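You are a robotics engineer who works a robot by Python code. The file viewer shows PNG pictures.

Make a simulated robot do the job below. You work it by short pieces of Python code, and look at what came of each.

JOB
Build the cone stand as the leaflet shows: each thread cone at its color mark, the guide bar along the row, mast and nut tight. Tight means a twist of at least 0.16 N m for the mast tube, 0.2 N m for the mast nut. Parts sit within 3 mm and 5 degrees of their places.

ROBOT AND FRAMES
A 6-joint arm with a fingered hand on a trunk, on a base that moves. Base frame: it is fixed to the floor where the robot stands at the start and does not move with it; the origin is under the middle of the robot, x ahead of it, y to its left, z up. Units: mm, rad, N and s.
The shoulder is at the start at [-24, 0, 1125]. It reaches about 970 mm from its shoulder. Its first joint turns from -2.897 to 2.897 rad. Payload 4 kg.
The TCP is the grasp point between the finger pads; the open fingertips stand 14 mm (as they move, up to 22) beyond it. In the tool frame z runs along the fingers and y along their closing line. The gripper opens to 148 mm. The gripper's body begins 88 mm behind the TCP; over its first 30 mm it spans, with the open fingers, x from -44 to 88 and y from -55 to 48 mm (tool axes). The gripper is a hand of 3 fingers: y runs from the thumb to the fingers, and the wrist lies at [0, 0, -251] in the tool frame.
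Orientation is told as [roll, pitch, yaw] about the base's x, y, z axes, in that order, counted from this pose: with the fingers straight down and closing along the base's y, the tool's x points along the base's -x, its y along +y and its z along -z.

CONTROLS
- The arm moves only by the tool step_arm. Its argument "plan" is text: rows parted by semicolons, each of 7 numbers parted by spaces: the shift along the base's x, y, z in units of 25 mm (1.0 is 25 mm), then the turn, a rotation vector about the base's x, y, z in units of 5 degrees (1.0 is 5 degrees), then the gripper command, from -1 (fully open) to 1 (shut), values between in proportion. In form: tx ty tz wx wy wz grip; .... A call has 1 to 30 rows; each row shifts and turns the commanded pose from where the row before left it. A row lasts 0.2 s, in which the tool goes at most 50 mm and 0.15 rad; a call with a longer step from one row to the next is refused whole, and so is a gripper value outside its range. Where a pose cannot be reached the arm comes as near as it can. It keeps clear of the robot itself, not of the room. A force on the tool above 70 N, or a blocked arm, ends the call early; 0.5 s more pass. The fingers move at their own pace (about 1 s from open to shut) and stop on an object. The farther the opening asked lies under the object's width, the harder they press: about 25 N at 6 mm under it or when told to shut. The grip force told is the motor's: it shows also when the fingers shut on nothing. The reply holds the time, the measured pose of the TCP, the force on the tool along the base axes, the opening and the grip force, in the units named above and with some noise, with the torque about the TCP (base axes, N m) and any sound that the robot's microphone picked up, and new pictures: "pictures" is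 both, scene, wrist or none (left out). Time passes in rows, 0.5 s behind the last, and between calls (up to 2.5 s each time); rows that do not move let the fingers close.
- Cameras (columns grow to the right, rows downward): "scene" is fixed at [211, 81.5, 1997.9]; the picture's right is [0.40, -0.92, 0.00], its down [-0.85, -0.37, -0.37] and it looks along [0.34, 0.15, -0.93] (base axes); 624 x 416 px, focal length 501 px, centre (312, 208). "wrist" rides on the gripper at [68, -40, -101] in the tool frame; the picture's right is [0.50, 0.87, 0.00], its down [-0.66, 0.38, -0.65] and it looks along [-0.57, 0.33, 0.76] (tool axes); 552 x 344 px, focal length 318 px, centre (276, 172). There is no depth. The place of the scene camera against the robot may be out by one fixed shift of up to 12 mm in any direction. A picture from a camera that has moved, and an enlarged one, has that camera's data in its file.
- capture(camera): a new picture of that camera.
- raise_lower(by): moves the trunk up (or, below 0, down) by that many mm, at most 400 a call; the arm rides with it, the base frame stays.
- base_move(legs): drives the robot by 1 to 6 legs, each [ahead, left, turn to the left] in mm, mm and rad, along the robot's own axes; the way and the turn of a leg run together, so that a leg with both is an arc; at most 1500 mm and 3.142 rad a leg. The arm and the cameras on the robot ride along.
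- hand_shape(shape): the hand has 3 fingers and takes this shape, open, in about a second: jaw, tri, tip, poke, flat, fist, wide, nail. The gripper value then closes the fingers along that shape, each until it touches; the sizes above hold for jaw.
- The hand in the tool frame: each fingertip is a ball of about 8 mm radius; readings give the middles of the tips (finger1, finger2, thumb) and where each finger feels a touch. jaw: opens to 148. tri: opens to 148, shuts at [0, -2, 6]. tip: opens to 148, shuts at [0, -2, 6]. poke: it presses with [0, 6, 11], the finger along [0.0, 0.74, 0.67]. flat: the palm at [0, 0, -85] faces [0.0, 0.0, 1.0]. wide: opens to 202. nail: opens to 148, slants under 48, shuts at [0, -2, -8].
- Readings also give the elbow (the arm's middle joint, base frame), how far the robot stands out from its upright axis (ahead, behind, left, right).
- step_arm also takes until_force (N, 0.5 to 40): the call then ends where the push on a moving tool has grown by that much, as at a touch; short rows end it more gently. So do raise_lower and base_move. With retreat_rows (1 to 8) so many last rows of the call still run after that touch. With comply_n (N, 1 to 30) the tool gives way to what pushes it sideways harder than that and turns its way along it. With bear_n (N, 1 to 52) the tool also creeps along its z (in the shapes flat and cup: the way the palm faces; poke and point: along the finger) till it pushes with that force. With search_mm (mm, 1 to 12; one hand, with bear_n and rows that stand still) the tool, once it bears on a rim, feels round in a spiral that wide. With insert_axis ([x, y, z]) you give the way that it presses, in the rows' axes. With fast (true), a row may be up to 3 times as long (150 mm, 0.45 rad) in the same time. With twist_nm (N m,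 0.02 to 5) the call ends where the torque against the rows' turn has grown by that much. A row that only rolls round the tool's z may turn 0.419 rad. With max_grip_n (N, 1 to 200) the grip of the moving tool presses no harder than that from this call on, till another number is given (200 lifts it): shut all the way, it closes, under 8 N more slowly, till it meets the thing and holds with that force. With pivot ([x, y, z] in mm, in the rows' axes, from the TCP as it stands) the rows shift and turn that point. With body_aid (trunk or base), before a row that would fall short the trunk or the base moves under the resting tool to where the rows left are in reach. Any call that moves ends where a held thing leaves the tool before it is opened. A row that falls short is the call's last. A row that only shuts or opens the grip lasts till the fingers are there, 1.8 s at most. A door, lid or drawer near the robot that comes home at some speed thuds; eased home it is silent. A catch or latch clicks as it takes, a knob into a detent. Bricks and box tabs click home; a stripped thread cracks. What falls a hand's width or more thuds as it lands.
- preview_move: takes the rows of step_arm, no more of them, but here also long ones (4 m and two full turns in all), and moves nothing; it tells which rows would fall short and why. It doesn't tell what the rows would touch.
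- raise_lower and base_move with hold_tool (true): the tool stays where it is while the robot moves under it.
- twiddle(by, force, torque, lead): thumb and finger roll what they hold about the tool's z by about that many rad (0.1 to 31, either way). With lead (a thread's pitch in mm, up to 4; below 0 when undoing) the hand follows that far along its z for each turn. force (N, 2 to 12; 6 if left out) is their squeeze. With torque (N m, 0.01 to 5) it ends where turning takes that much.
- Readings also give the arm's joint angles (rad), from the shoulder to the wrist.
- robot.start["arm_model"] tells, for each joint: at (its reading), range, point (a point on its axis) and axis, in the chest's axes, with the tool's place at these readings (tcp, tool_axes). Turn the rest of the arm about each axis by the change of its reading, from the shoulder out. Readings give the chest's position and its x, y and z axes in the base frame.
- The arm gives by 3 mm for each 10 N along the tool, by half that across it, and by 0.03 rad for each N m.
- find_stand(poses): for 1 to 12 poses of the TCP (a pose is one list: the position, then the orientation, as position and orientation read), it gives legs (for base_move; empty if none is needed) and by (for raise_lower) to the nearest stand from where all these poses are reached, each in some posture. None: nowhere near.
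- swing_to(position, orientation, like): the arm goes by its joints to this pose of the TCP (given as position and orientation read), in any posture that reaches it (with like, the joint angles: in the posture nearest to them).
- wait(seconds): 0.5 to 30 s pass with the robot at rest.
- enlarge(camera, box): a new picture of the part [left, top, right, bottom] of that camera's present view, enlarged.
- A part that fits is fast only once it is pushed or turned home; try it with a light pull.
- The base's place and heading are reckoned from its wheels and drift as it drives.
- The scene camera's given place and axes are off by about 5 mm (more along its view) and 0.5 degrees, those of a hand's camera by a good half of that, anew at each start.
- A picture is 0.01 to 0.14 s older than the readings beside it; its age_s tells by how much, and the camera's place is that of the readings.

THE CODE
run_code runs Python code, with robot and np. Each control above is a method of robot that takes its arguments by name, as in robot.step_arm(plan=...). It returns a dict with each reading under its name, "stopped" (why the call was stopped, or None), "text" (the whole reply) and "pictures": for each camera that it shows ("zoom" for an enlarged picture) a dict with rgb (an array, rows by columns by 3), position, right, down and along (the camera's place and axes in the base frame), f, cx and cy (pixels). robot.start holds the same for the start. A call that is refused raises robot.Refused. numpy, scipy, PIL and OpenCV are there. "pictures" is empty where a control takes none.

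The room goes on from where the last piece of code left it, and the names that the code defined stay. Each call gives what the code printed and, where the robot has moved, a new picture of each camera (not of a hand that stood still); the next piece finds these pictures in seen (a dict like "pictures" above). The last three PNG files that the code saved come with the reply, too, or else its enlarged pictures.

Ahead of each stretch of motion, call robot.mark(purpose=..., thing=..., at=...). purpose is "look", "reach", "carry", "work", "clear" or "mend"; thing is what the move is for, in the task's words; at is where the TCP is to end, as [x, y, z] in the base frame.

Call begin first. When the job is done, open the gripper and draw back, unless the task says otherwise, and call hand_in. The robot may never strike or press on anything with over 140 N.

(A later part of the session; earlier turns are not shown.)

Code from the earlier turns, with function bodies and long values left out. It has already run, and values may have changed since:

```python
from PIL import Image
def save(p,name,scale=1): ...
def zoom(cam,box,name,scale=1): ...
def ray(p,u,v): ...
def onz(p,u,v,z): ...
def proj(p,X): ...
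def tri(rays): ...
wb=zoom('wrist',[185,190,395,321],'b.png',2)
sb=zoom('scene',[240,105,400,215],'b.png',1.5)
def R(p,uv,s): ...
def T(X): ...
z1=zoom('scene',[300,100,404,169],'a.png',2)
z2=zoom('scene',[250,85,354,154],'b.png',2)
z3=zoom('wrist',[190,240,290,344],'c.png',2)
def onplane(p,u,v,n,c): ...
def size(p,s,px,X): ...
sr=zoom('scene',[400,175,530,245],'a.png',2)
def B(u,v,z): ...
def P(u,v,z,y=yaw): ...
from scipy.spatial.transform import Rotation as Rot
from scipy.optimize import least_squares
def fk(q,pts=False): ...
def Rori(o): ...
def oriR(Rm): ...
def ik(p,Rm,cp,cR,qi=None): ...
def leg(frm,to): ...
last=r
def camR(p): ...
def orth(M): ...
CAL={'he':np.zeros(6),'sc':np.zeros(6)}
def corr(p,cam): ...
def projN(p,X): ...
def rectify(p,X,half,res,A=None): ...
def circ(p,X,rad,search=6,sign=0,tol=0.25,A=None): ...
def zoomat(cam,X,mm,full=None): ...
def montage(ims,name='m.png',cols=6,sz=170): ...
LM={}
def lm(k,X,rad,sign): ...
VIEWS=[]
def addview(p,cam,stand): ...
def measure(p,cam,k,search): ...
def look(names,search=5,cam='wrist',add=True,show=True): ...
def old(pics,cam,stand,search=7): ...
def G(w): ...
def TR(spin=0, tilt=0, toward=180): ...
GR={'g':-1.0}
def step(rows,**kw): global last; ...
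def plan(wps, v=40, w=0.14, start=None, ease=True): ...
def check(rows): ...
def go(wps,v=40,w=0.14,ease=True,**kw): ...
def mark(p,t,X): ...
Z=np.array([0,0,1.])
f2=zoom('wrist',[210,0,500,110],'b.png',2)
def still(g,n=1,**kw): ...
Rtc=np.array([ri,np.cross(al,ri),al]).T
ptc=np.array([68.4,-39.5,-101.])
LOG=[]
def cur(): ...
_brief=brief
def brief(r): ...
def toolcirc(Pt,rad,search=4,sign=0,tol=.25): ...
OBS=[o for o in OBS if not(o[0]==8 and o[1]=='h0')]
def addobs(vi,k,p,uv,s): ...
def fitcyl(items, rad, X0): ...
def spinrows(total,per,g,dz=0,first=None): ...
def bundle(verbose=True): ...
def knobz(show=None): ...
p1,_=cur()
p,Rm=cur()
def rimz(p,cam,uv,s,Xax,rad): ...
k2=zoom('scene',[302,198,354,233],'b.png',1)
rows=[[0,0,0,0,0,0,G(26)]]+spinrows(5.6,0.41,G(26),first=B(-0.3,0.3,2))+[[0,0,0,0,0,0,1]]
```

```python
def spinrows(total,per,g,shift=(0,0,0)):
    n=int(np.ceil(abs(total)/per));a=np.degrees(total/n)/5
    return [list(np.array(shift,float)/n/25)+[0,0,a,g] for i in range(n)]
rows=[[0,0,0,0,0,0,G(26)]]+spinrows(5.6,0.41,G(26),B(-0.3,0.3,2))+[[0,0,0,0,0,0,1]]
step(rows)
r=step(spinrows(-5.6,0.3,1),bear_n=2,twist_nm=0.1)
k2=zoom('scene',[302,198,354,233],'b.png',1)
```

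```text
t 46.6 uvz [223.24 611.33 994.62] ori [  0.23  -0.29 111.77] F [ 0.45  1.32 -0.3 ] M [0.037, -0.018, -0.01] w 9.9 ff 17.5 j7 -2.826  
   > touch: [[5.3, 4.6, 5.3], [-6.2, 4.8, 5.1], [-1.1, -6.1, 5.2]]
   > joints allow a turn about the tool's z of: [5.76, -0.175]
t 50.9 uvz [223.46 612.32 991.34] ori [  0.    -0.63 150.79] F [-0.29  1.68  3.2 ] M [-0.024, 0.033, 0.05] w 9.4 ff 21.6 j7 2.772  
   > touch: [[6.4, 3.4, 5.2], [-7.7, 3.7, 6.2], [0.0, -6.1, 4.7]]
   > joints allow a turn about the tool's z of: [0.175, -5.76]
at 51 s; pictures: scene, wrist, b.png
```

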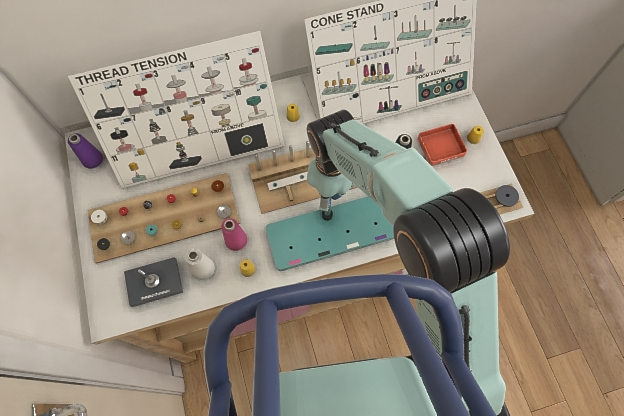

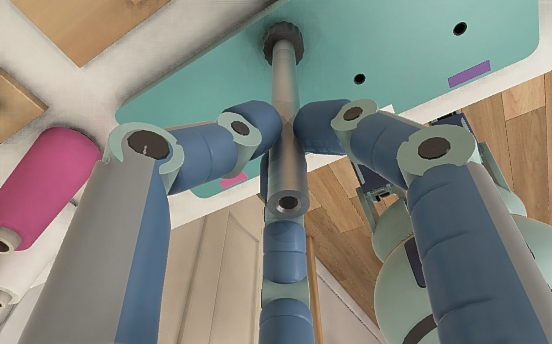

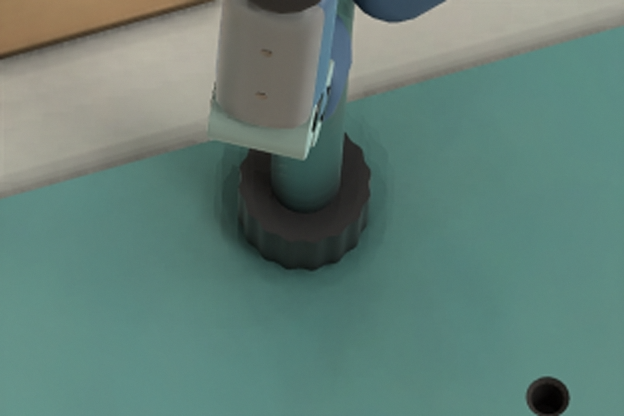

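```python
rows=[[0,0,0,0,0,0,G(26)]]+spinrows(5.6,0.41,G(26),B(0,0.3,2))+[[0,0,0,0,0,0,1]]
step(rows,max_grip_n=35)
r=step(spinrows(-5.6,0.2,1),bear_n=2,twist_nm=0.12)
k2=zoom('scene',[302,198,354,233],'b.png',1)
```

```text
t 56.2 uvz [223.07 611.23 992.07] ori [  0.17  -0.46 111.6 ] F [-0.42 -0.04 -0.1 ] M [0.013, 0.015, 0.01] w 9.5 ff 25.0 j7 -2.824  
   > touch: [[6.8, 4.5, 6.4], [-6.2, 3.4, 5.7], [0.4, -7.7, 5.1]]
   > joints allow a turn about the tool's z of: [5.76, -0.175]
t 60.6 uvz [225.18 611.02 992.16] ori [  0.06  -0.34 -70.83] F [ 0.22 -0.05  0.  ] M [-0.017, 0.027, 0.1] w 9.9 ff 24.7 j7 0.38 STOP stopped in row 17: the torque grew by the amount asked; the commanded pose is now the measured one
   > touch: [[8.8, 0.7, 5.4], [-2.9, 5.4, 4.4], [1.7, -7.4, 4.8]]
   > joints allow a turn about the tool's z of: [2.618, -3.316]
at 61 s; pictures: scene, wrist, b.png
```

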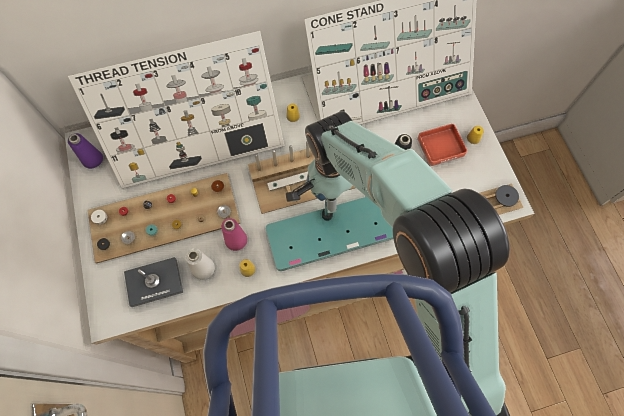

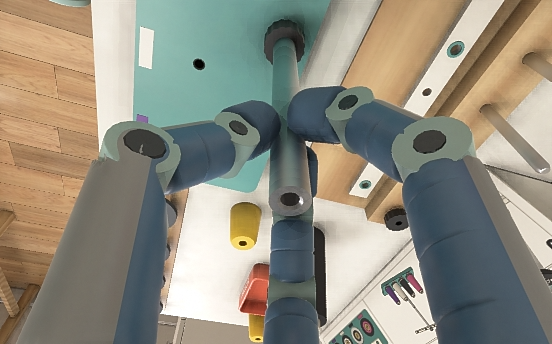

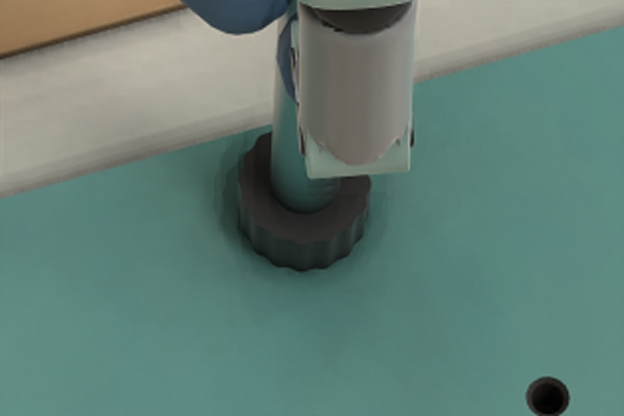

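```python
look(['h2','b3','bc','b4','y1'],search=3,show=True)
def knobang(Xax,z,rad,nl=16):
    k=robot.enlarge(camera='scene',box=[302,198,354,233])['pictures']['zoom'];return k
ks=[np.asarray(knobz()['rgb'])[150:290,220:390]]
r=step(spinrows(-0.3,0.05,1),twist_nm=0.14)
ks.append(np.asarray(knobz()['rgb'])[150:290,220:390])
Image.fromarray(np.hstack(ks).astype(np.uint8)).resize((1020,420),Image.LANCZOS).save('a.png')
```

```text
11 h2 d(u,v) [2.53, 0.55] r 4.38 e 0.01
11 b3 d(u,v) [-2.84, -0.88] r 5.81 e 0.08
11 bc d(u,v) [2.73, 1.44] r 3.59 e 0.01
11 b4 d(u,v) [3.34, 1.54] r 6.15 e 0.04
11 y1 d(u,v) [3.78, 0.8] r 4.24 e 0.06
t 62.1 uvz [224.5  610.5  991.23] ori [ -0.11  -0.23 -77.99] F [ 0.55  0.97 -0.3 ] M [0.024, 0.045, 0.25] w 10.7 ff 24.6 j7 0.503 STOP stopped in row 4: the torque grew by the amount asked; the commanded pose is now the measured one
   > touch: [[8.1, 1.1, 5.2], [-3.4, 4.6, 5.1], [1.7, -6.9, 4.6]]
   > joints allow a turn about the tool's z of: [2.443, -3.491]
at 62 s; pictures: scene, wrist, m.png, a.png
```

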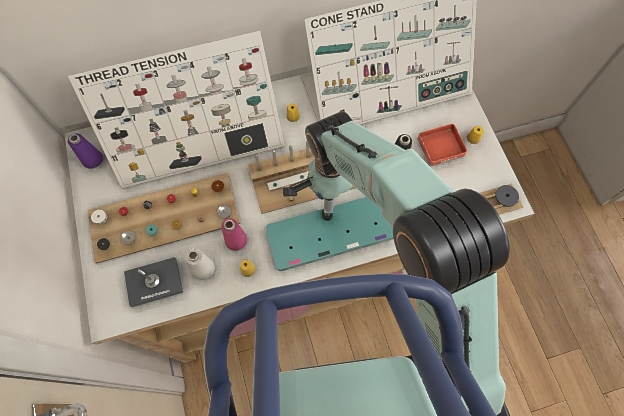

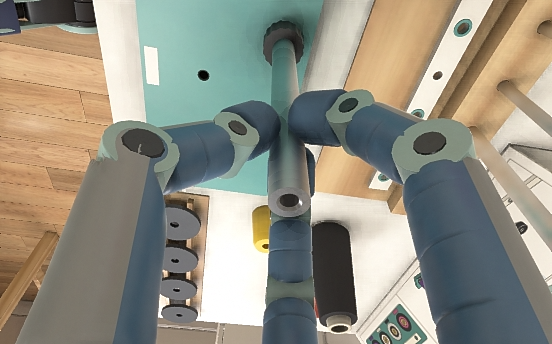

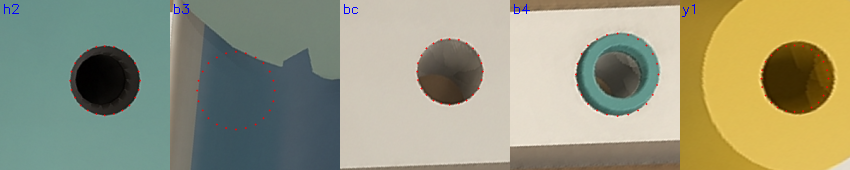

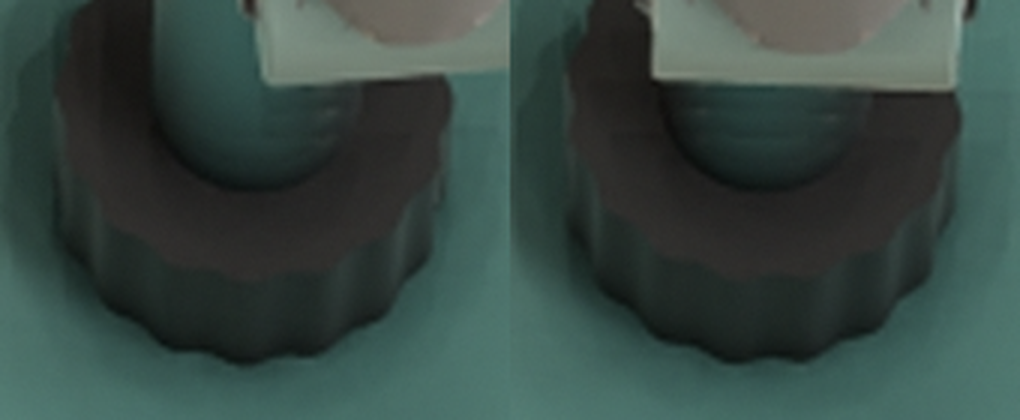

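```python
OBS=[o for o in OBS if not(o[0]==11 and o[1] in('b3','y1'))]
r=robot.wait(seconds=0.5);print(r['wrist_torque'],r['force'])
look(['h0','h1','h3'],cam='scene',add=False,show=False,search=2)
for k in ['d0','d1','d2','d3']:
    o,d=ray(corr(sr,'scene'),*proj(corr(sr,'scene'),LM[k]));LM[k]=o+d*(860-o[2])/d[2]
look(['h2','b2','bc','b3','black','d0','d1','d2','d3'],search=8)
```

```text
[0.02, 0.0, 0.26] [0.9, -0.7, 0.4]
12 h0 d(u,v) [0.02, -0.08] r 4.29 e 0.03
12 h1 d(u,v) [-0.02, -0.05] r 4.30 e 0.03
12 h3 d(u,v) [-0.01, -0.07] r 4.29 e 0.02
13 h2 d(u,v) [1.67, -0.05] r 4.35 e 0.01
13 b2 d(u,v) [1.99, 0.29] r 6.12 e 0.03
13 bc d(u,v) [2.11, 0.16] r 3.57 e 0.01
13 b3 d(u,v) [2.14, 0.13] r 6.18 e 0.00
13 black d(u,v) [1.86, -0.24] r 8.27 e 0.02
13 d0 d(u,v) [8.77, -4.2] r 5.11 e 0.01
13 d1 d(u,v) [4.22, -3.19] r 4.31 e 0.10
13 d2 d(u,v) [4.54, -3.44] r 4.19 e 0.08
13 d3 d(u,v) [-7.62, 7.16] r 4.35 e 0.13
at 63 s; pictures: scene, wrist, m.png
```

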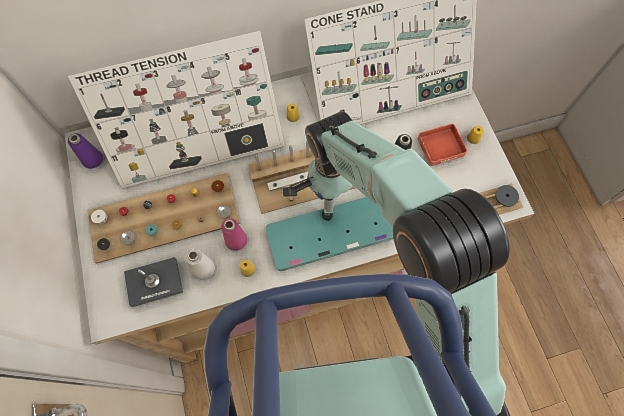

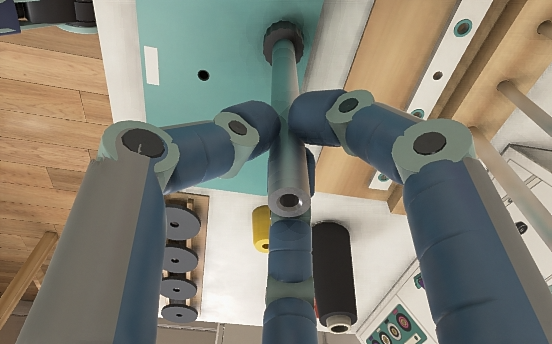

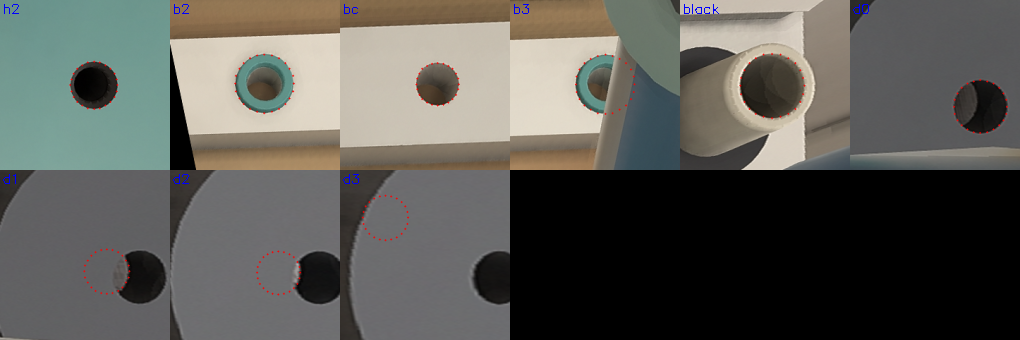

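```python
OBS=[o for o in OBS if not(o[0]==13 and o[1] in('d1','d2','d3'))]
VN=np.array([.7,.7,.7,.001,.001,.001])
bundle(False)
vi=look(['d1','d2','d3'],search=4)
OBS=[((13 if o[0]==vi else o[0]),)+o[1:] for o in OBS]
# pins: tops from the earlier pictures
pinS=[(107,285),(205,259),(301,234),(398,209)]
for i in range(4):
    lm(f'p{i}',onz(corr(sb,'scene'),pinS[i][0]/1.5,pinS[i][1]/1.5,945),2.5,0)
for k,uv in {'p1':(283,790),'p2':(489,737),'p3':(692,683)}.items(): addobs(0,k,z2,uv,2)
addobs(0,'p0',sb,pinS[0],1.5)
addobs(4,'p3',f2,(779,111),2);addobs(4,'p2',f2,(1014,107),2);addobs(1,'p0',wb,(836,432),2);addobs(1,'p1',wb,(716,441),2)
lm('um',B(262,779,1008),2.3,0);addobs(0,'um',z1,(300,277),2);addobs(1,'um',z3,(646,488),2)
bundle()
for i,v in enumerate(VIEWS):
    if 'nz' in v: print(i,T(v['R']@v['nz'][:3]),np.degrees(T(v['R']@v['nz'][3:])))
```

```text
rms 0.03 worst [(1, 'stud', 0.18), (0, 'stud', 0.1), (1, 'bc', 0.07)]
he [-3.3, 2.66, 2.23] [-0.08, -0.23, 0.1] sd [0.27, 1.71, 1.97] {0: [-6.387, 6.259, 0.016]}
14 d1 d(u,v) [-0.1, -0.3] r 4.93 e 0.01
14 d2 d(u,v) [-0.25, -0.42] r 4.90 e 0.02
14 d3 d(u,v) [-0.46, -0.52] r 4.89 e 0.03
rms 0.05 worst [(4, 'p3', 0.2), (1, 'stud', 0.19), (1, 'p1', 0.19)]
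he [-3.24, 2.9, 2.08] [-0.08, -0.26, 0.17] sd [0.27, 1.64, 1.9] {0: [-6.413, 6.637, 0.017]}
b1 [122.79 728.23 862.21] [0.43 0.5  2.51]
b2 [192.68 730.97 862.22] [0.37 0.41 2.51]
b3 [262.57 733.68 862.23] [0.36 0.38 2.51]
b4 [332.49 736.47 862.2 ] [0.42 0.42 2.51]
bc [227.64 732.45 861.94] [0.36 0.39 2.52]
black [440.92 712.91 963.78] [0.58 0.55 2.48]
d0 [441.32 537.52 867.8 ] [0.61 0.57 2.51]
d1 [512.14 538.14 867.81] [0.75 0.7  2.51]
d2 [585.22 539.93 867.82] [0.89 0.85 2.51]
d3 [662.68 544.43 867.81] [1.06 1.02 2.52]
h0 [119.13 557.15 871.86] [0.45 0.48 2.51]
h1 [189.1  558.32 871.84] [0.37 0.38 2.51]
h2 [259.04 559.51 871.8 ] [0.36 0.35 2.51]
h3 [329.01 560.68 871.87] [0.41 0.38 2.51]
nut [351.28 779.95 884.97] [0.51 0.5  2.51]
p0 [ 95.68 776.21 945.21] [0.54 0.59 2.49]
p1 [137.9  777.89 943.67] [0.49 0.54 2.49]
p2 [179.68 777.12 945.96] [0.46 0.49 2.51]
p3 [221.56 777.64 946.18] [0.44 0.47 2.51]
pink [ -1.52 615.37 963.84] [0.63 0.68 2.48]
purple [-308.5   926.42  963.82] [1.44 1.56 2.49]
stud [223.29 610.89 885.12] [0.3  0.32 2.5 ]
tube [ 314.93  778.32 1023.71] [0.63 0.53 2.62]
um [ 263.71  779.73 1008.94] [0.44 0.45 2.48]
white [-90.4  567.79 963.84] [0.83 0.89 2.48]
y0 [  8.91 538.89 893.86] [0.65 0.7  2.5 ]
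y1 [423.56 637.58 893.91] [0.52 0.49 2.5 ]
y2 [652.82 722.85 893.9 ] [1.03 0.99 2.5 ]
y3 [217.68 914.27 893.94] [0.69 0.73 2.5 ]
1 [-0.    0.   -0.53] [ 0.04 -0.02  0.  ]
3 [0.76 0.54 0.43] [-0.01 -0.05  0.02]
4 [ 0.37  0.18 -1.09] [-0.01  0.09 -0.13]
5 [ 0.53 -0.13  0.03] [-0.   -0.02 -0.  ]
6 [-0.36  0.49  0.5 ] [0.01 0.   0.  ]
8 [0.14 0.   0.54] [ 0.02 -0.03  0.01]
9 [-1.17  0.52 -0.75] [-0.04  0.02 -0.1 ]
10 [ 0.97 -0.9   0.79] [-0.03 -0.02  0.01]
11 [-0.65 -0.5  -0.48] [-0.05  0.04  0.03]
13 [-0.48 -0.16  0.24] [-0.01 -0.03  0.09]
at 63 s; pictures: m.png
```

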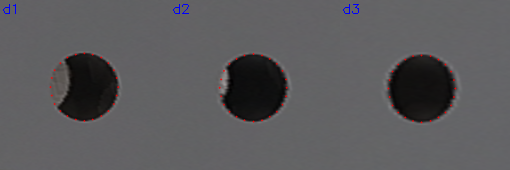

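```python
# finger joints from the picture (hand shut on the tube, view at t=9)
Rh=Rtc@Rot.from_rotvec(CAL['he'][3:]).as_matrix();ph=ptc+Rtc@CAL['he'][:3]
def toolray(u,v): d=Rh@np.array([(u-276)/318.2,(v-172)/318.2,1]);return ph,d/np.linalg.norm(d)
def onfinger(u,v,ang,off):
    e=np.array([np.cos(ang),np.sin(ang),0]);n=np.array([-e[1],e[0],0]);n*=np.sign(n@ph);o,d=toolray(u,v);X=o+d*(off-o@n)/(d@n);return np.array([X@e,X[2]])
for off in (10,12,14):
    print(off,'shut',onfinger(351,107,np.radians(30),off),onfinger(432,147,np.radians(30),off),onfinger(237,127,np.radians(-90),off),onfinger(146,143,np.radians(-90),off),'| 59',onfinger(424,83,np.radians(30),off),onfinger(517,130,np.radians(30),off))
def posefromview(vi):
    v=VIEWS[vi];nz=v['nz'];Rc=v['R']@Rot.from_rotvec(nz[3:]).as_matrix();pc=v['pos']+v['R']@nz[:3];Rm=Rc@Rtc.T;return pc-Rm@ptc,Rm
CMD=list(posefromview(13));print(T(CMD[0]))
camcur=cur
def cur(): return CMD[0].copy(),CMD[1].copy()
def brief(r):
    p,Rm=camcur();q=dict(r);q['position']=(p+np.array(r['position'])-B(0.8,0.5,-0.6))/2;_brief(q);print('   cmd',T(CMD[0]))
    return q['position']
def step(rows,**kw):
    global last
    rows=[[float('%.4f'%a) for a in row] for row in rows]
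    r=robot.step_arm(plan='; '.join(' '.join('%.4f'%a for a in row) for row in rows),**kw);last=r;GR['g']=rows[-1][6]
    if r['stopped'] or 'bear_n' in kw or 'comply_n' in kw:
        p,Rm=camcur();pm=(p+np.array(r['position'])-B(0.8,0.5,-0.6))/2
        if 'commanded pose is now the measured' in (r['stopped'] or '') or 'search_mm' in kw or 'comply_n' in kw: CMD[:]=[pm,Rm]
        else:
            A=np.array(rows);dp=A[:,:3].sum(0)*25
            if r['stopped'] and np.linalg.norm(dp)>1e-6:
                path=CMD[0]+np.vstack([np.zeros(3),np.cumsum(A[:,:3],0)*25]);ss=np.linspace(0,len(A),len(A)*50+1);pp=np.stack([np.interp(ss,np.arange(len(A)+1),path[:,k]) for k in range(3)],1);CMD[0]=pp[np.linalg.norm(pp-pm,axis=1).argmin()]
            else: CMD[0]=CMD[0]+dp
            ax=Rm[:,2];CMD[0]=CMD[0]+ax*((pm-CMD[0])@ax);CMD[1]=Rm if np.abs(A[:,3:6]).sum()>0 else CMD[1]
    else:
        for row in rows:
            CMD[0]=CMD[0]+np.array(row[:3])*25;CMD[1]=Rot.from_rotvec(np.radians(np.array(row[3:6])*5)).as_matrix()@CMD[1]
    brief(r);return r
p,Rm=cur();X=LM['p0']
mark('clear','mast tube',p+60*Z)
still(G(32))
go([(p+60*Z,)],v=35,ease=False) if False else None
mark('reach','spool pin 1',X-8*Z)
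go([(p+55*Z,None,G(34),30),(B(170,680,1050),TR(-52),G(34)),(X+38*Z,TR(-30),G(30))])
```

```text
10 shut [29.67 -9.48] [ 43.98 -40.99] [ 24.11 -16.77] [ 45.43 -40.  ] | 59 [ 51.13 -14.78] [ 59.51 -45.64]
12 shut [ 29.86 -12.71] [ 43.66 -43.11] [ 24.72 -19.92] [ 45.24 -42.29] | 59 [ 50.56 -17.82] [ 58.64 -47.6 ]
14 shut [ 30.04 -15.93] [ 43.34 -45.22] [ 25.33 -23.07] [ 45.06 -44.57] | 59 [ 49.99 -20.86] [ 57.78 -49.55]
[224.06 610.46 991.53]
t 64.5 uvz [224.3  610.23 989.9 ] ori [  0.    -0.29 -78.33] F [-1.26 -0.25  0.4 ] M [0.018, 0.037, 0.01] w 31.2 ff 0.0 j7 0.51  
   > mean force: [0.16, 0.1, 0.23]
   > joints allow a turn about the tool's z of: [2.443, -3.491]
   cmd [224.06 610.46 991.53]
t 67.0 uvz [ 93.95 775.21 982.55] ori [ -0.29  -0.29 -30.49] F [1.18 0.32 0.4 ] M [-0.041, -0.018, -0.01] w 29.6 ff 0.0 j7 -0.183  
   > joints allow a turn about the tool's z of: [3.142, -2.793]
   cmd [ 95.68 776.21 983.21]
at 67 s; pictures: scene, wrist
```

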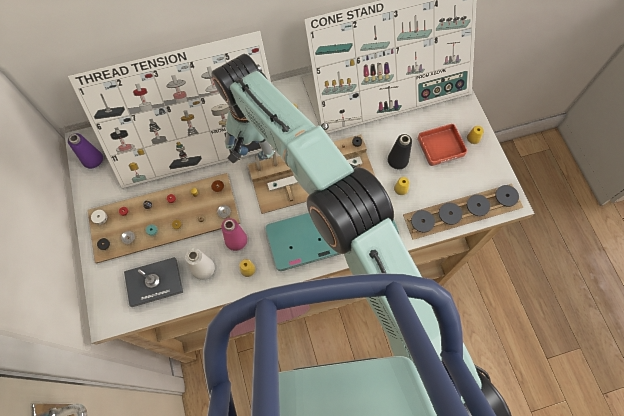

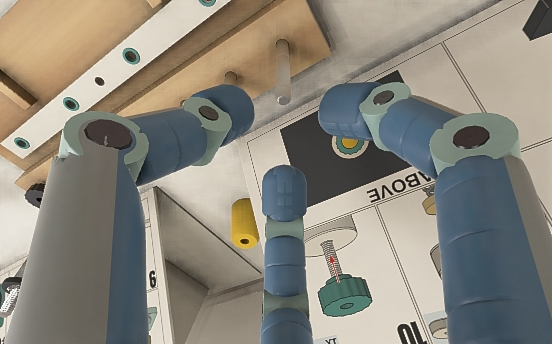

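```python
def pnp(vi,upd=True):
    ob=[o for o in OBS if o[0]==vi];v=VIEWS[vi];Xs=np.array([LM[o[1]] for o in ob]);on=np.array([o[2] for o in ob])
    def f(nz):
        c=CAL['he']+nz;q=(Xs-(v['pos']+v['R']@c[:3]))@(v['R']@Rot.from_rotvec(c[3:]).as_matrix())
        return np.r_[((q[:,:2]/q[:,2:]-on)*q[:,2:]/0.1).ravel(),nz/VN]
    s=least_squares(f,np.zeros(6),loss='soft_l1',x_scale=VN);v['nz']=s.x;p,Rm=posefromview(vi)
    print('pnp',T(p),'minus cmd',T(p-CMD[0]),'rot',T(np.degrees(Rot.from_matrix(Rm@CMD[1].T).as_rotvec())),'res',np.round(np.linalg.norm(s.fun[:-6].reshape(-1,2),axis=1)*.1,2).tolist())
    if upd: CMD[:]=[p,Rm]
    return p,Rm
def truecam(p):
    # a wrist picture with the camera's place taken from the tracked hand pose
    q=dict(p);Rm=CMD[1]@Rtc;q['position']=CMD[0]+CMD[1]@ptc;q['right'],q['down'],q['along']=Rm.T;return q
vi=look(['b2','bc','b3','b4','y3'],search=3)
pnp(vi)
k1=zoom('wrist',[215,25,360,115],'a.png',2)
print(last['fingertips'])
```

```text
15 b2 d(u,v) [-2.54, -1.0] r 6.05 e 0.03
15 bc d(u,v) [-2.53, -1.1] r 3.55 e 0.01
15 b3 d(u,v) [-2.74, -0.99] r 6.11 e 0.05
15 b4 d(u,v) [-2.91, -1.04] r 6.19 e 0.09
15 y3 d(u,v) [-2.33, -1.69] r 4.54 e 0.01
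pnp [ 95.31 776.57 983.05] minus cmd [-0.37  0.36 -0.16] rot [-0.15 -0.37 -0.36] res [0.11, 0.11, 0.08, 0.06, 0.07]
[[19.3, 11.7, 6.4], [-20.5, 12.1, 6.1], [0.1, -23.1, 6.3]]
at 67 s; pictures: m.png, a.png
```

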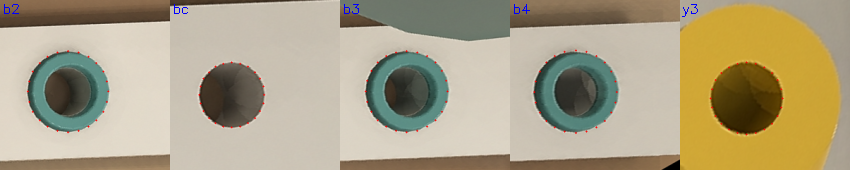

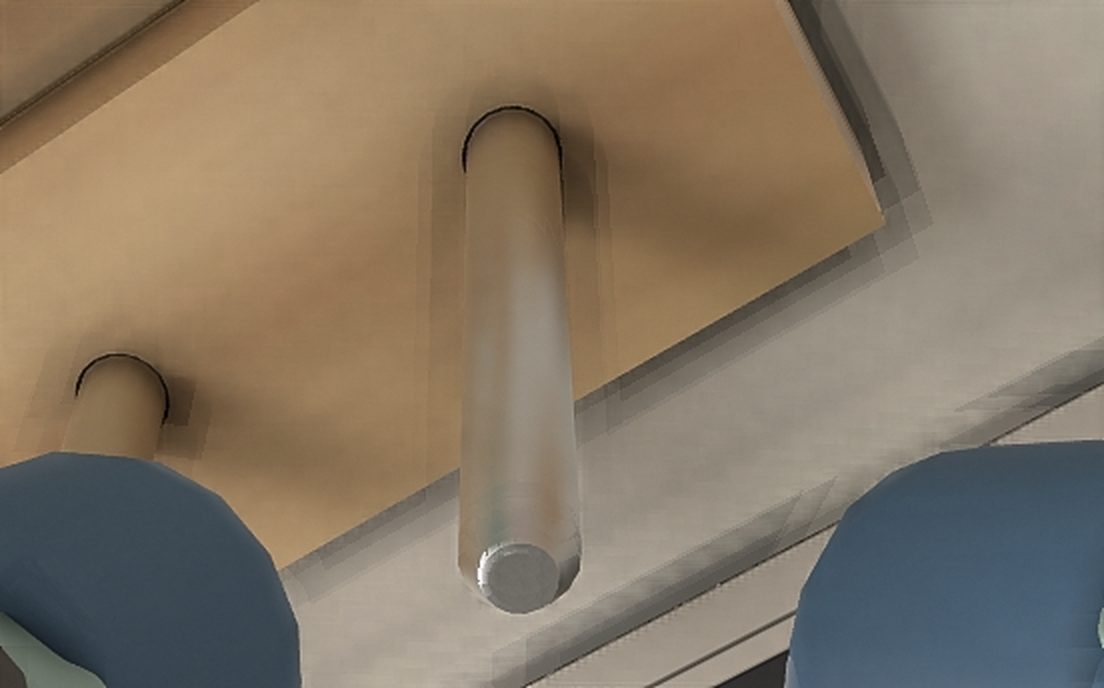

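```python
addobs(vi,'p0',k1,(520,578),2)
pc=corr(truecam(k1),'wrist')
Xt,e=tri([R(pc,(520,578),2),R(corr(sb,'scene'),pinS[0],1.5)]);print('top',T(Xt),e,T(onz(pc,260,289,946)))
Xb,e=tri([R(pc,(513,160),2),R(corr(sb,'scene'),(124,364),1.5)]);print('foot',T(Xb),e)
print('dia',size(pc,2,122,Xt),'hole',size(pc,2,102,Xb))
```

```text
top [ 95.61 775.99 945.51] [0.05196152876234088, 0.051961528762276436] [ 95.46 775.7  946.  ]
foot [ 95.11 775.18 873.78] [0.020335605592690955, 0.020335605592734143]
dia 7.755865637742094 hole 8.735497302477713
at 67 s; pictures: none, as the robot has not moved
```

```python
LM['p0']=Xt
Xg=B(95.45,775.75,927.5)
go([(Xg+25*Z,TR(-30),G(24)),(Xg,TR(-30),G(20))],v=22)
still(1,max_grip_n=15)
k1=zoom('wrist',[190,40,380,220],'a.png',1.5)
```

```text
t 68.2 uvz [ 95.79 775.18 926.63] ori [  0.34   0.34 -30.03] F [ 0.22 -0.05 -0.3 ] M [-0.012, -0.029, 0.02] w 20.6 ff 0.0 j7 -0.201  
   > joints allow a turn about the tool's z of: [3.142, -2.793]
   cmd [ 95.45 775.75 927.5 ]
t 69.3 uvz [ 95.76 775.48 926.68] ori [  0.34   0.29 -29.86] F [0.21 0.09 0.4 ] M [0.006, 0.008, 0.01] w 3.7 ff 12.4 j7 -0.201  
   > mean force: [0.13, -0.06, 0.39]
   > touch: [[3.4, 0.7, 6.5], [-4.3, 2.0, 5.3], [-1.1, -3.9, 6.2]]
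   > joints allow a turn about the tool's z of: [3.142, -2.793]
   cmd [ 95.45 775.75 927.5 ]
at 69 s; pictures: scene, wrist, a.png
```

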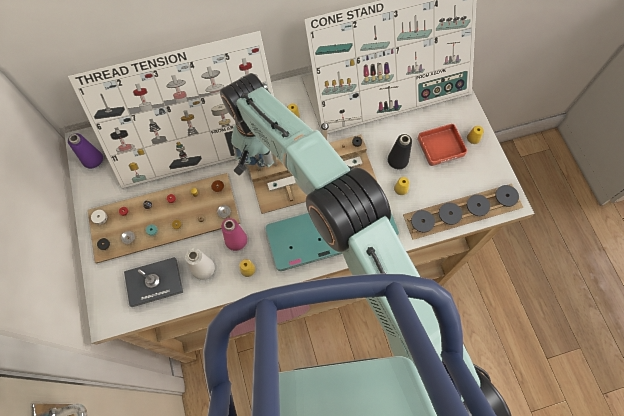

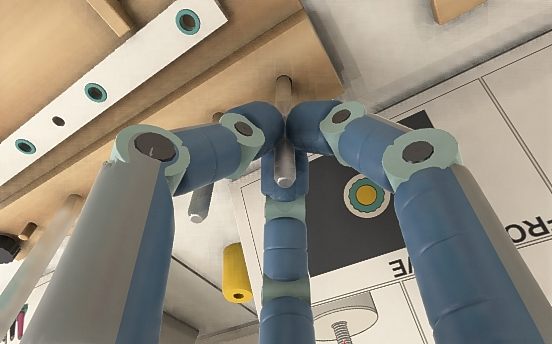

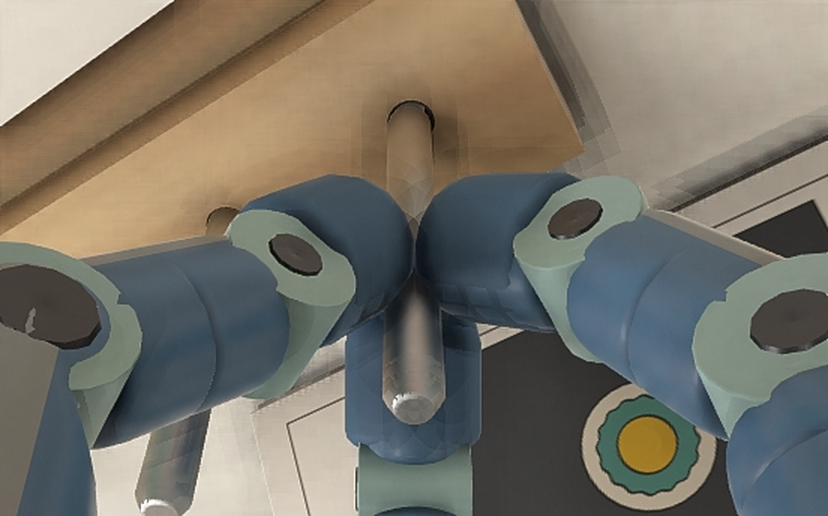

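```python
p,Rm=cur();H=LM['h0']
mark('carry','spool pin 1',H+55*Z)
go([(p+24*Z,None,None,10),(p+48*Z,None,None,20),(B(107,680,990),),(np.r_[H[:2],965],)],v=35)
k1=zoom('wrist',[224,15,344,90],'a.png',1.5)
X=H+20*Z;k2=zoomat('scene',X,30);save(k2,'b.png',1.5)
```

```text
t 72.0 uvz [119.12 557.17 963.42] ori [  0.57   0.11 -30.09] F [-1.67 -0.43 -0.5 ] M [0.029, -0.012, 0.0] w 3.6 ff 10.2 j7 -0.058  
   > touch: [[2.7, 1.3, 5.9], [-3.5, 1.4, 5.7], [-0.9, -4.4, 5.8]]
   > joints allow a turn about the tool's z of: [2.967, -2.967]
   cmd [119.13 557.15 965.  ]
at 72 s; pictures: scene, wrist, a.png, b.png
```

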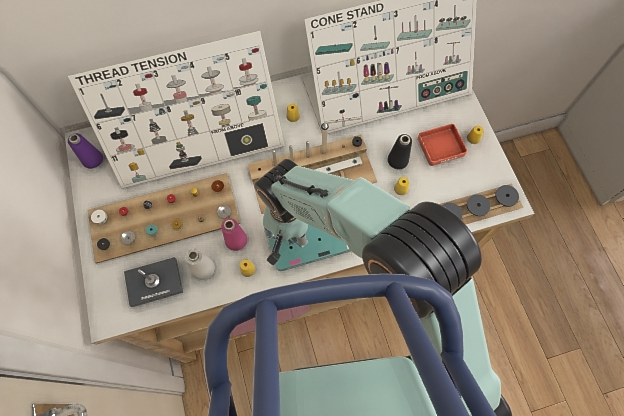

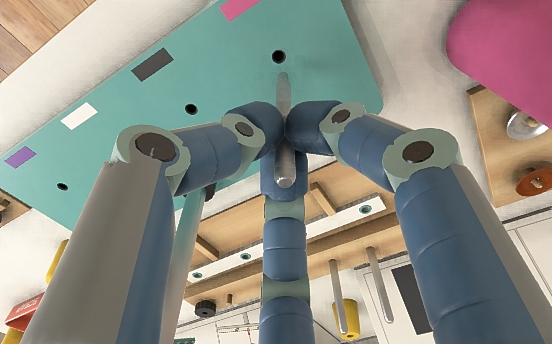

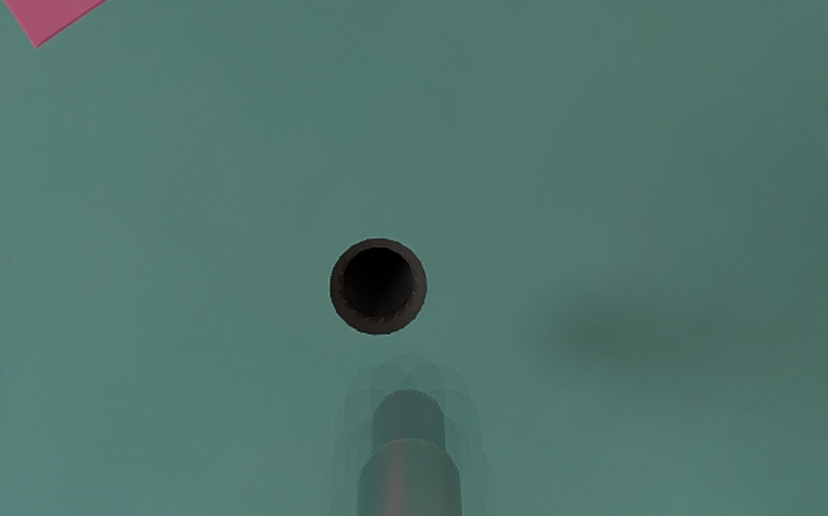

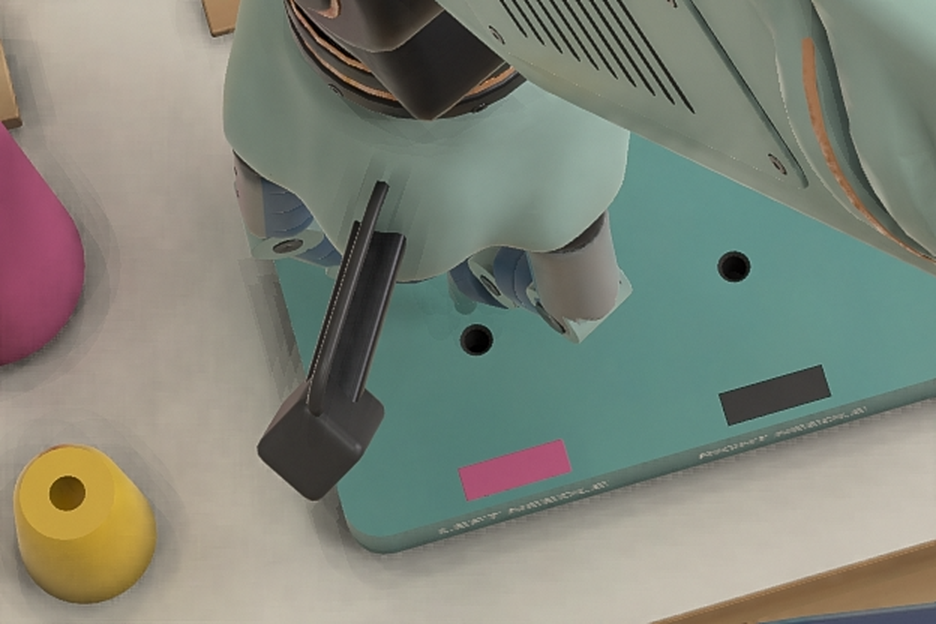

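```python
vi=look(['h0','h1','h3','b1','b3','b4'],search=3)
pnp(vi)
pc=corr(truecam(k1),'wrist');p,Rm=cur()
print('spigot d',size(pc,1.5,72,p+Rm@[0,0,62]),'pin d',size(pc,1.5,103,p+Rm@[0,0,50]))
k3=zoomat('scene',H+22*Z,8);k3=robot.enlarge(camera='scene',box=[270,228,312,256])['pictures']['zoom'];save(k3,'b.png',1.5)
k4=zoom('wrist',[240,150,332,207],'a.png',1)
```

```text
16 h0 d(u,v) [0.53, -1.55] r 4.32 e 0.01
16 h1 d(u,v) [0.27, -1.6] r 4.33 e 0.01
16 h3 d(u,v) [-0.08, -1.75] r 4.31 e 0.01
16 b1 d(u,v) [0.69, -2.29] r 6.17 e 0.08
16 b3 d(u,v) [0.17, -2.33] r 6.21 e 0.11
16 b4 d(u,v) [-0.01, -2.37] r 6.24 e 0.13
pnp [118.38 558.45 964.13] minus cmd [-0.75  1.3  -0.86] rot [0.31 0.47 0.06] res [0.0, 0.03, 0.03, 0.03, 0.02, 0.01]
spigot d 5.680653886682642 pin d 7.700349567698514
at 72 s; pictures: m.png, b.png, a.png
```

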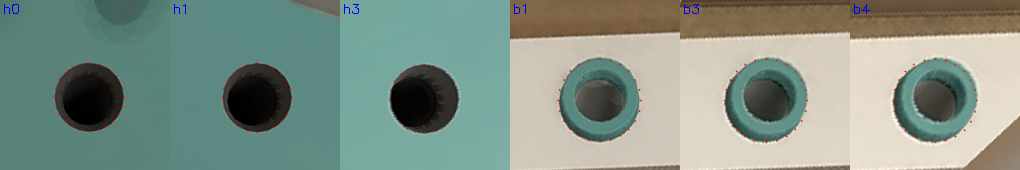

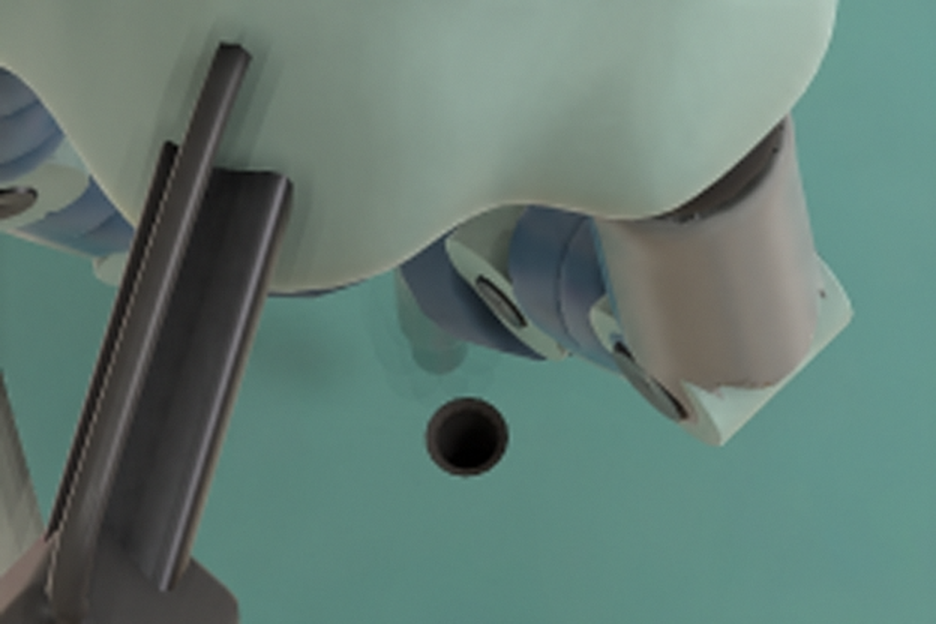

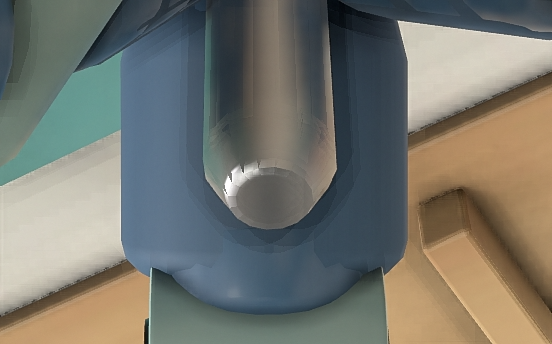

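```python
def toolcam(p):
    q=dict(p);q['position']=ptc+Rtc@CAL['he'][:3];q['right'],q['down'],q['along']=(Rtc@Rot.from_rotvec(CAL['he'][3:]).as_matrix()).T;return q
def rimtool(p,s,near,sil,rad,z):
    pc=toolcam(p)
    def f(c):
        C=np.r_[c,z];X=onz(pc,near[0]/s,near[1]/s,z);r=[np.linalg.norm(X-C)-rad]
        for uv in sil:
            o,d=ray(pc,uv[0]/s,uv[1]/s);n=np.cross(d,Z);n/=np.linalg.norm(n);r.append(abs((C-o)@n)-rad)
        return r
    s_=least_squares(f,[0,0]);return np.r_[s_.x,z],s_.fun
p,Rm=cur()
print('top',onz(toolcam(k4),269,195,-18))
for z in (52,53.7,55): 
    C,e=rimtool(k1,1.5,(408,439),[(358,490),(461,490)],3.9,z);print('shoulder',C,e,T(p+Rm@C-H))
for z in (62,64,66): 
    C,e=rimtool(k1,1.5,(408,390),[(372,430),(444,430)],2.9,z);print('tip',C,e,T(p+Rm@C-H))
C,e=fitcyl([(truecam(k1),'wrist',1.5,[(408,390)],[(372,430),(444,430)]),(k3,'scene',1.5,[(440,374)],[(412,345),(467,345)])],2.9,p+Rm@[0,0,64]);print(Rm.T@(C-p),e,T(C-H))
```

```text
top [ -1.91   0.39 -18.  ]
shoulder [ 0.93 -0.62 52.  ] [ 0.   -0.05 -0.05] [-1.66  0.58 40.27]
shoulder [ 0.28 -0.2  53.7 ] [ 0.   -0.01 -0.01] [-1.32  1.28 38.58]
shoulder [-0.23  0.12 55.  ] [-0.    0.02  0.02] [-1.06  1.82 37.28]
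tip [ 1.31 -0.8  62.  ] [ 0.01 -0.09 -0.09] [-1.99  0.29 30.28]
tip [ 0.58 -0.33 64.  ] [ 0.   -0.06 -0.06] [-1.6   1.07 28.28]
tip [-0.15  0.13 66.  ] [ 0.   -0.03 -0.03] [-1.22  1.85 26.28]
[-0.21  0.13 66.2 ] [-0.04 -0.05 -0.01  0.05 -0.12 -0.09] [-1.17  1.88 26.08]
at 72 s; pictures: none, as the robot has not moved
```

```python
TIP=np.array([0.3,-0.1,65.])
p,Rm=cur();d=H-(p+Rm@TIP)
go([(p+d+5*Z,)],v=12)
vi=look(['h1','h3','b1'],search=3);pnp(vi)
p,Rm=cur();print('tip-hole',T(p+Rm@TIP-H))
k1=zoom('wrist',[234,40,326,97],'a.png',1.5)
```

```text
t 72.8 uvz [120.33 555.18 941.91] ori [  0.23   0.4  -30.03] F [-0.92 -0.01 -0.2 ] M [0.0, 0.0, 0.0] w 3.6 ff 10.2 j7 -0.058  
   > touch: [[2.6, 0.9, 6.3], [-3.5, 1.6, 5.6], [-0.5, -4.0, 6.2]]
   > joints allow a turn about the tool's z of: [2.967, -2.967]
   cmd [119.87 557.03 941.86]
17 h1 d(u,v) [-1.11, 0.25] r 4.44 e 0.04
17 h3 d(u,v) [-0.67, 0.12] r 4.33 e 0.02
17 b1 d(u,v) [-1.4, 0.41] r 6.24 e 0.11
pnp [121.   555.84 942.  ] minus cmd [ 1.13 -1.19  0.14] rot [-0.27 -0.02  0.  ] res [0.09, 0.06, 0.06]
tip-hole [ 1.15 -1.49  5.15]
at 73 s; pictures: scene, wrist, m.png, a.png
```

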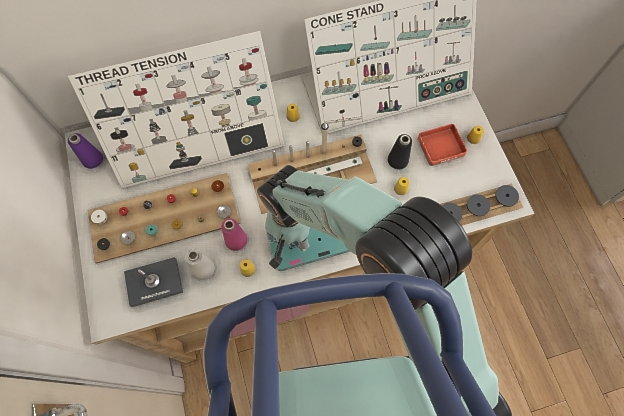

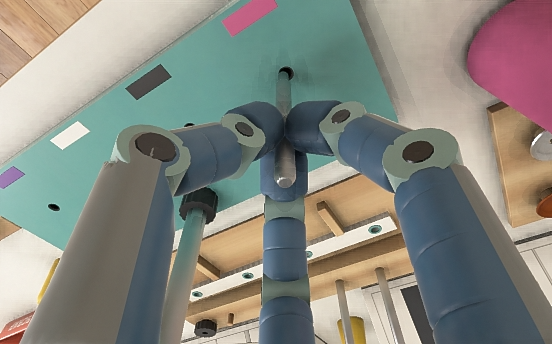

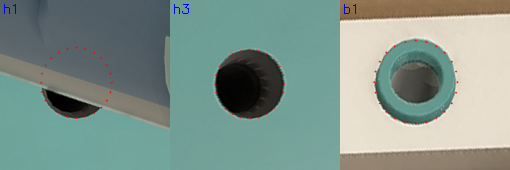

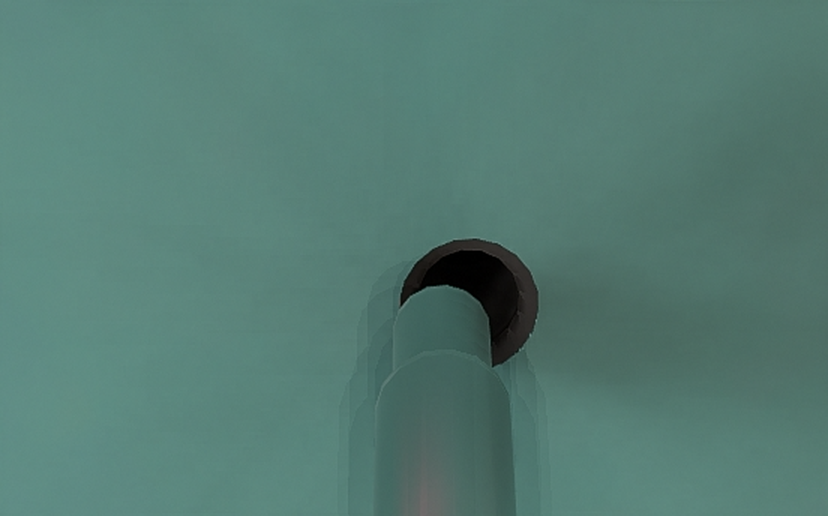

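```python
p,Rm=cur();d=H-(p+Rm@TIP);d[2]=0
mark('work','spool pin 1',H+53*Z)
rows=[list((d-1*Z)/25)+[0,0,0,1]]+[[0,0,-2.5/25,0,0,0,1]]*8
step(rows,until_force=4)
k1=zoom('wrist',[234,40,326,97],'a.png',1.5)
```

```text
t 74.6 uvz [118.92 557.09 933.02] ori [  0.4    0.29 -29.98] F [-0.1  -0.44 -2.7 ] M [-0.023, 0.019, 0.01] w 3.6 ff 15.1 j7 -0.054 STOP stopped in row 6: the force on the tool changed by as much as was asked; the commanded pose now lies on the row's line, as far along as the tool got
   > touch: [[3.0, 1.7, 6.1], [-4.2, 2.6, 4.5], [-0.2, -3.7, 4.9]]
   > joints allow a turn about the tool's z of: [2.967, -2.967]
   cmd [119.85 557.34 933.01]
at 75 s; pictures: scene, wrist, a.png
```

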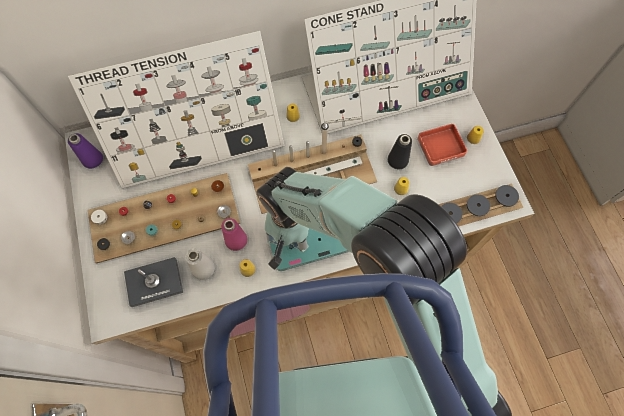

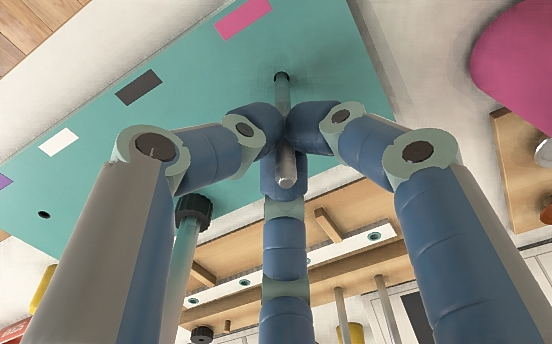

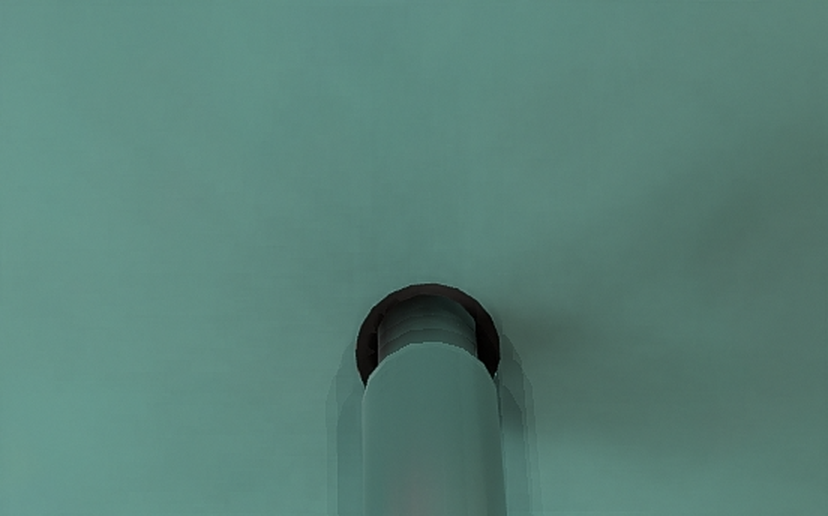

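```python
rows=[[0,0,-1.5/25,0,0,0,1]]*9
step(rows,until_force=18,max_grip_n=30)
k1=zoom('wrist',[234,40,326,97],'a.png',1.5)
k4=zoom('wrist',[240,150,332,207],'b.png',1)
```

```text
t 76.6 uvz [117.92 556.77 924.68] ori [  0.46   0.29 -29.98] F [ 0.02 -1.06 12.6 ] M [0.015, -0.013, -0.04] w 4.3 ff 24.8 j7 -0.054  
   > touch: [[2.9, 2.2, 5.7], [-4.3, 2.0, 5.6], [0.3, -4.2, 5.2]]
   > joints allow a turn about the tool's z of: [2.967, -2.967]
   > heard: snap
   cmd [119.85 557.34 919.51]
at 77 s; pictures: scene, wrist, a.png, b.png
```

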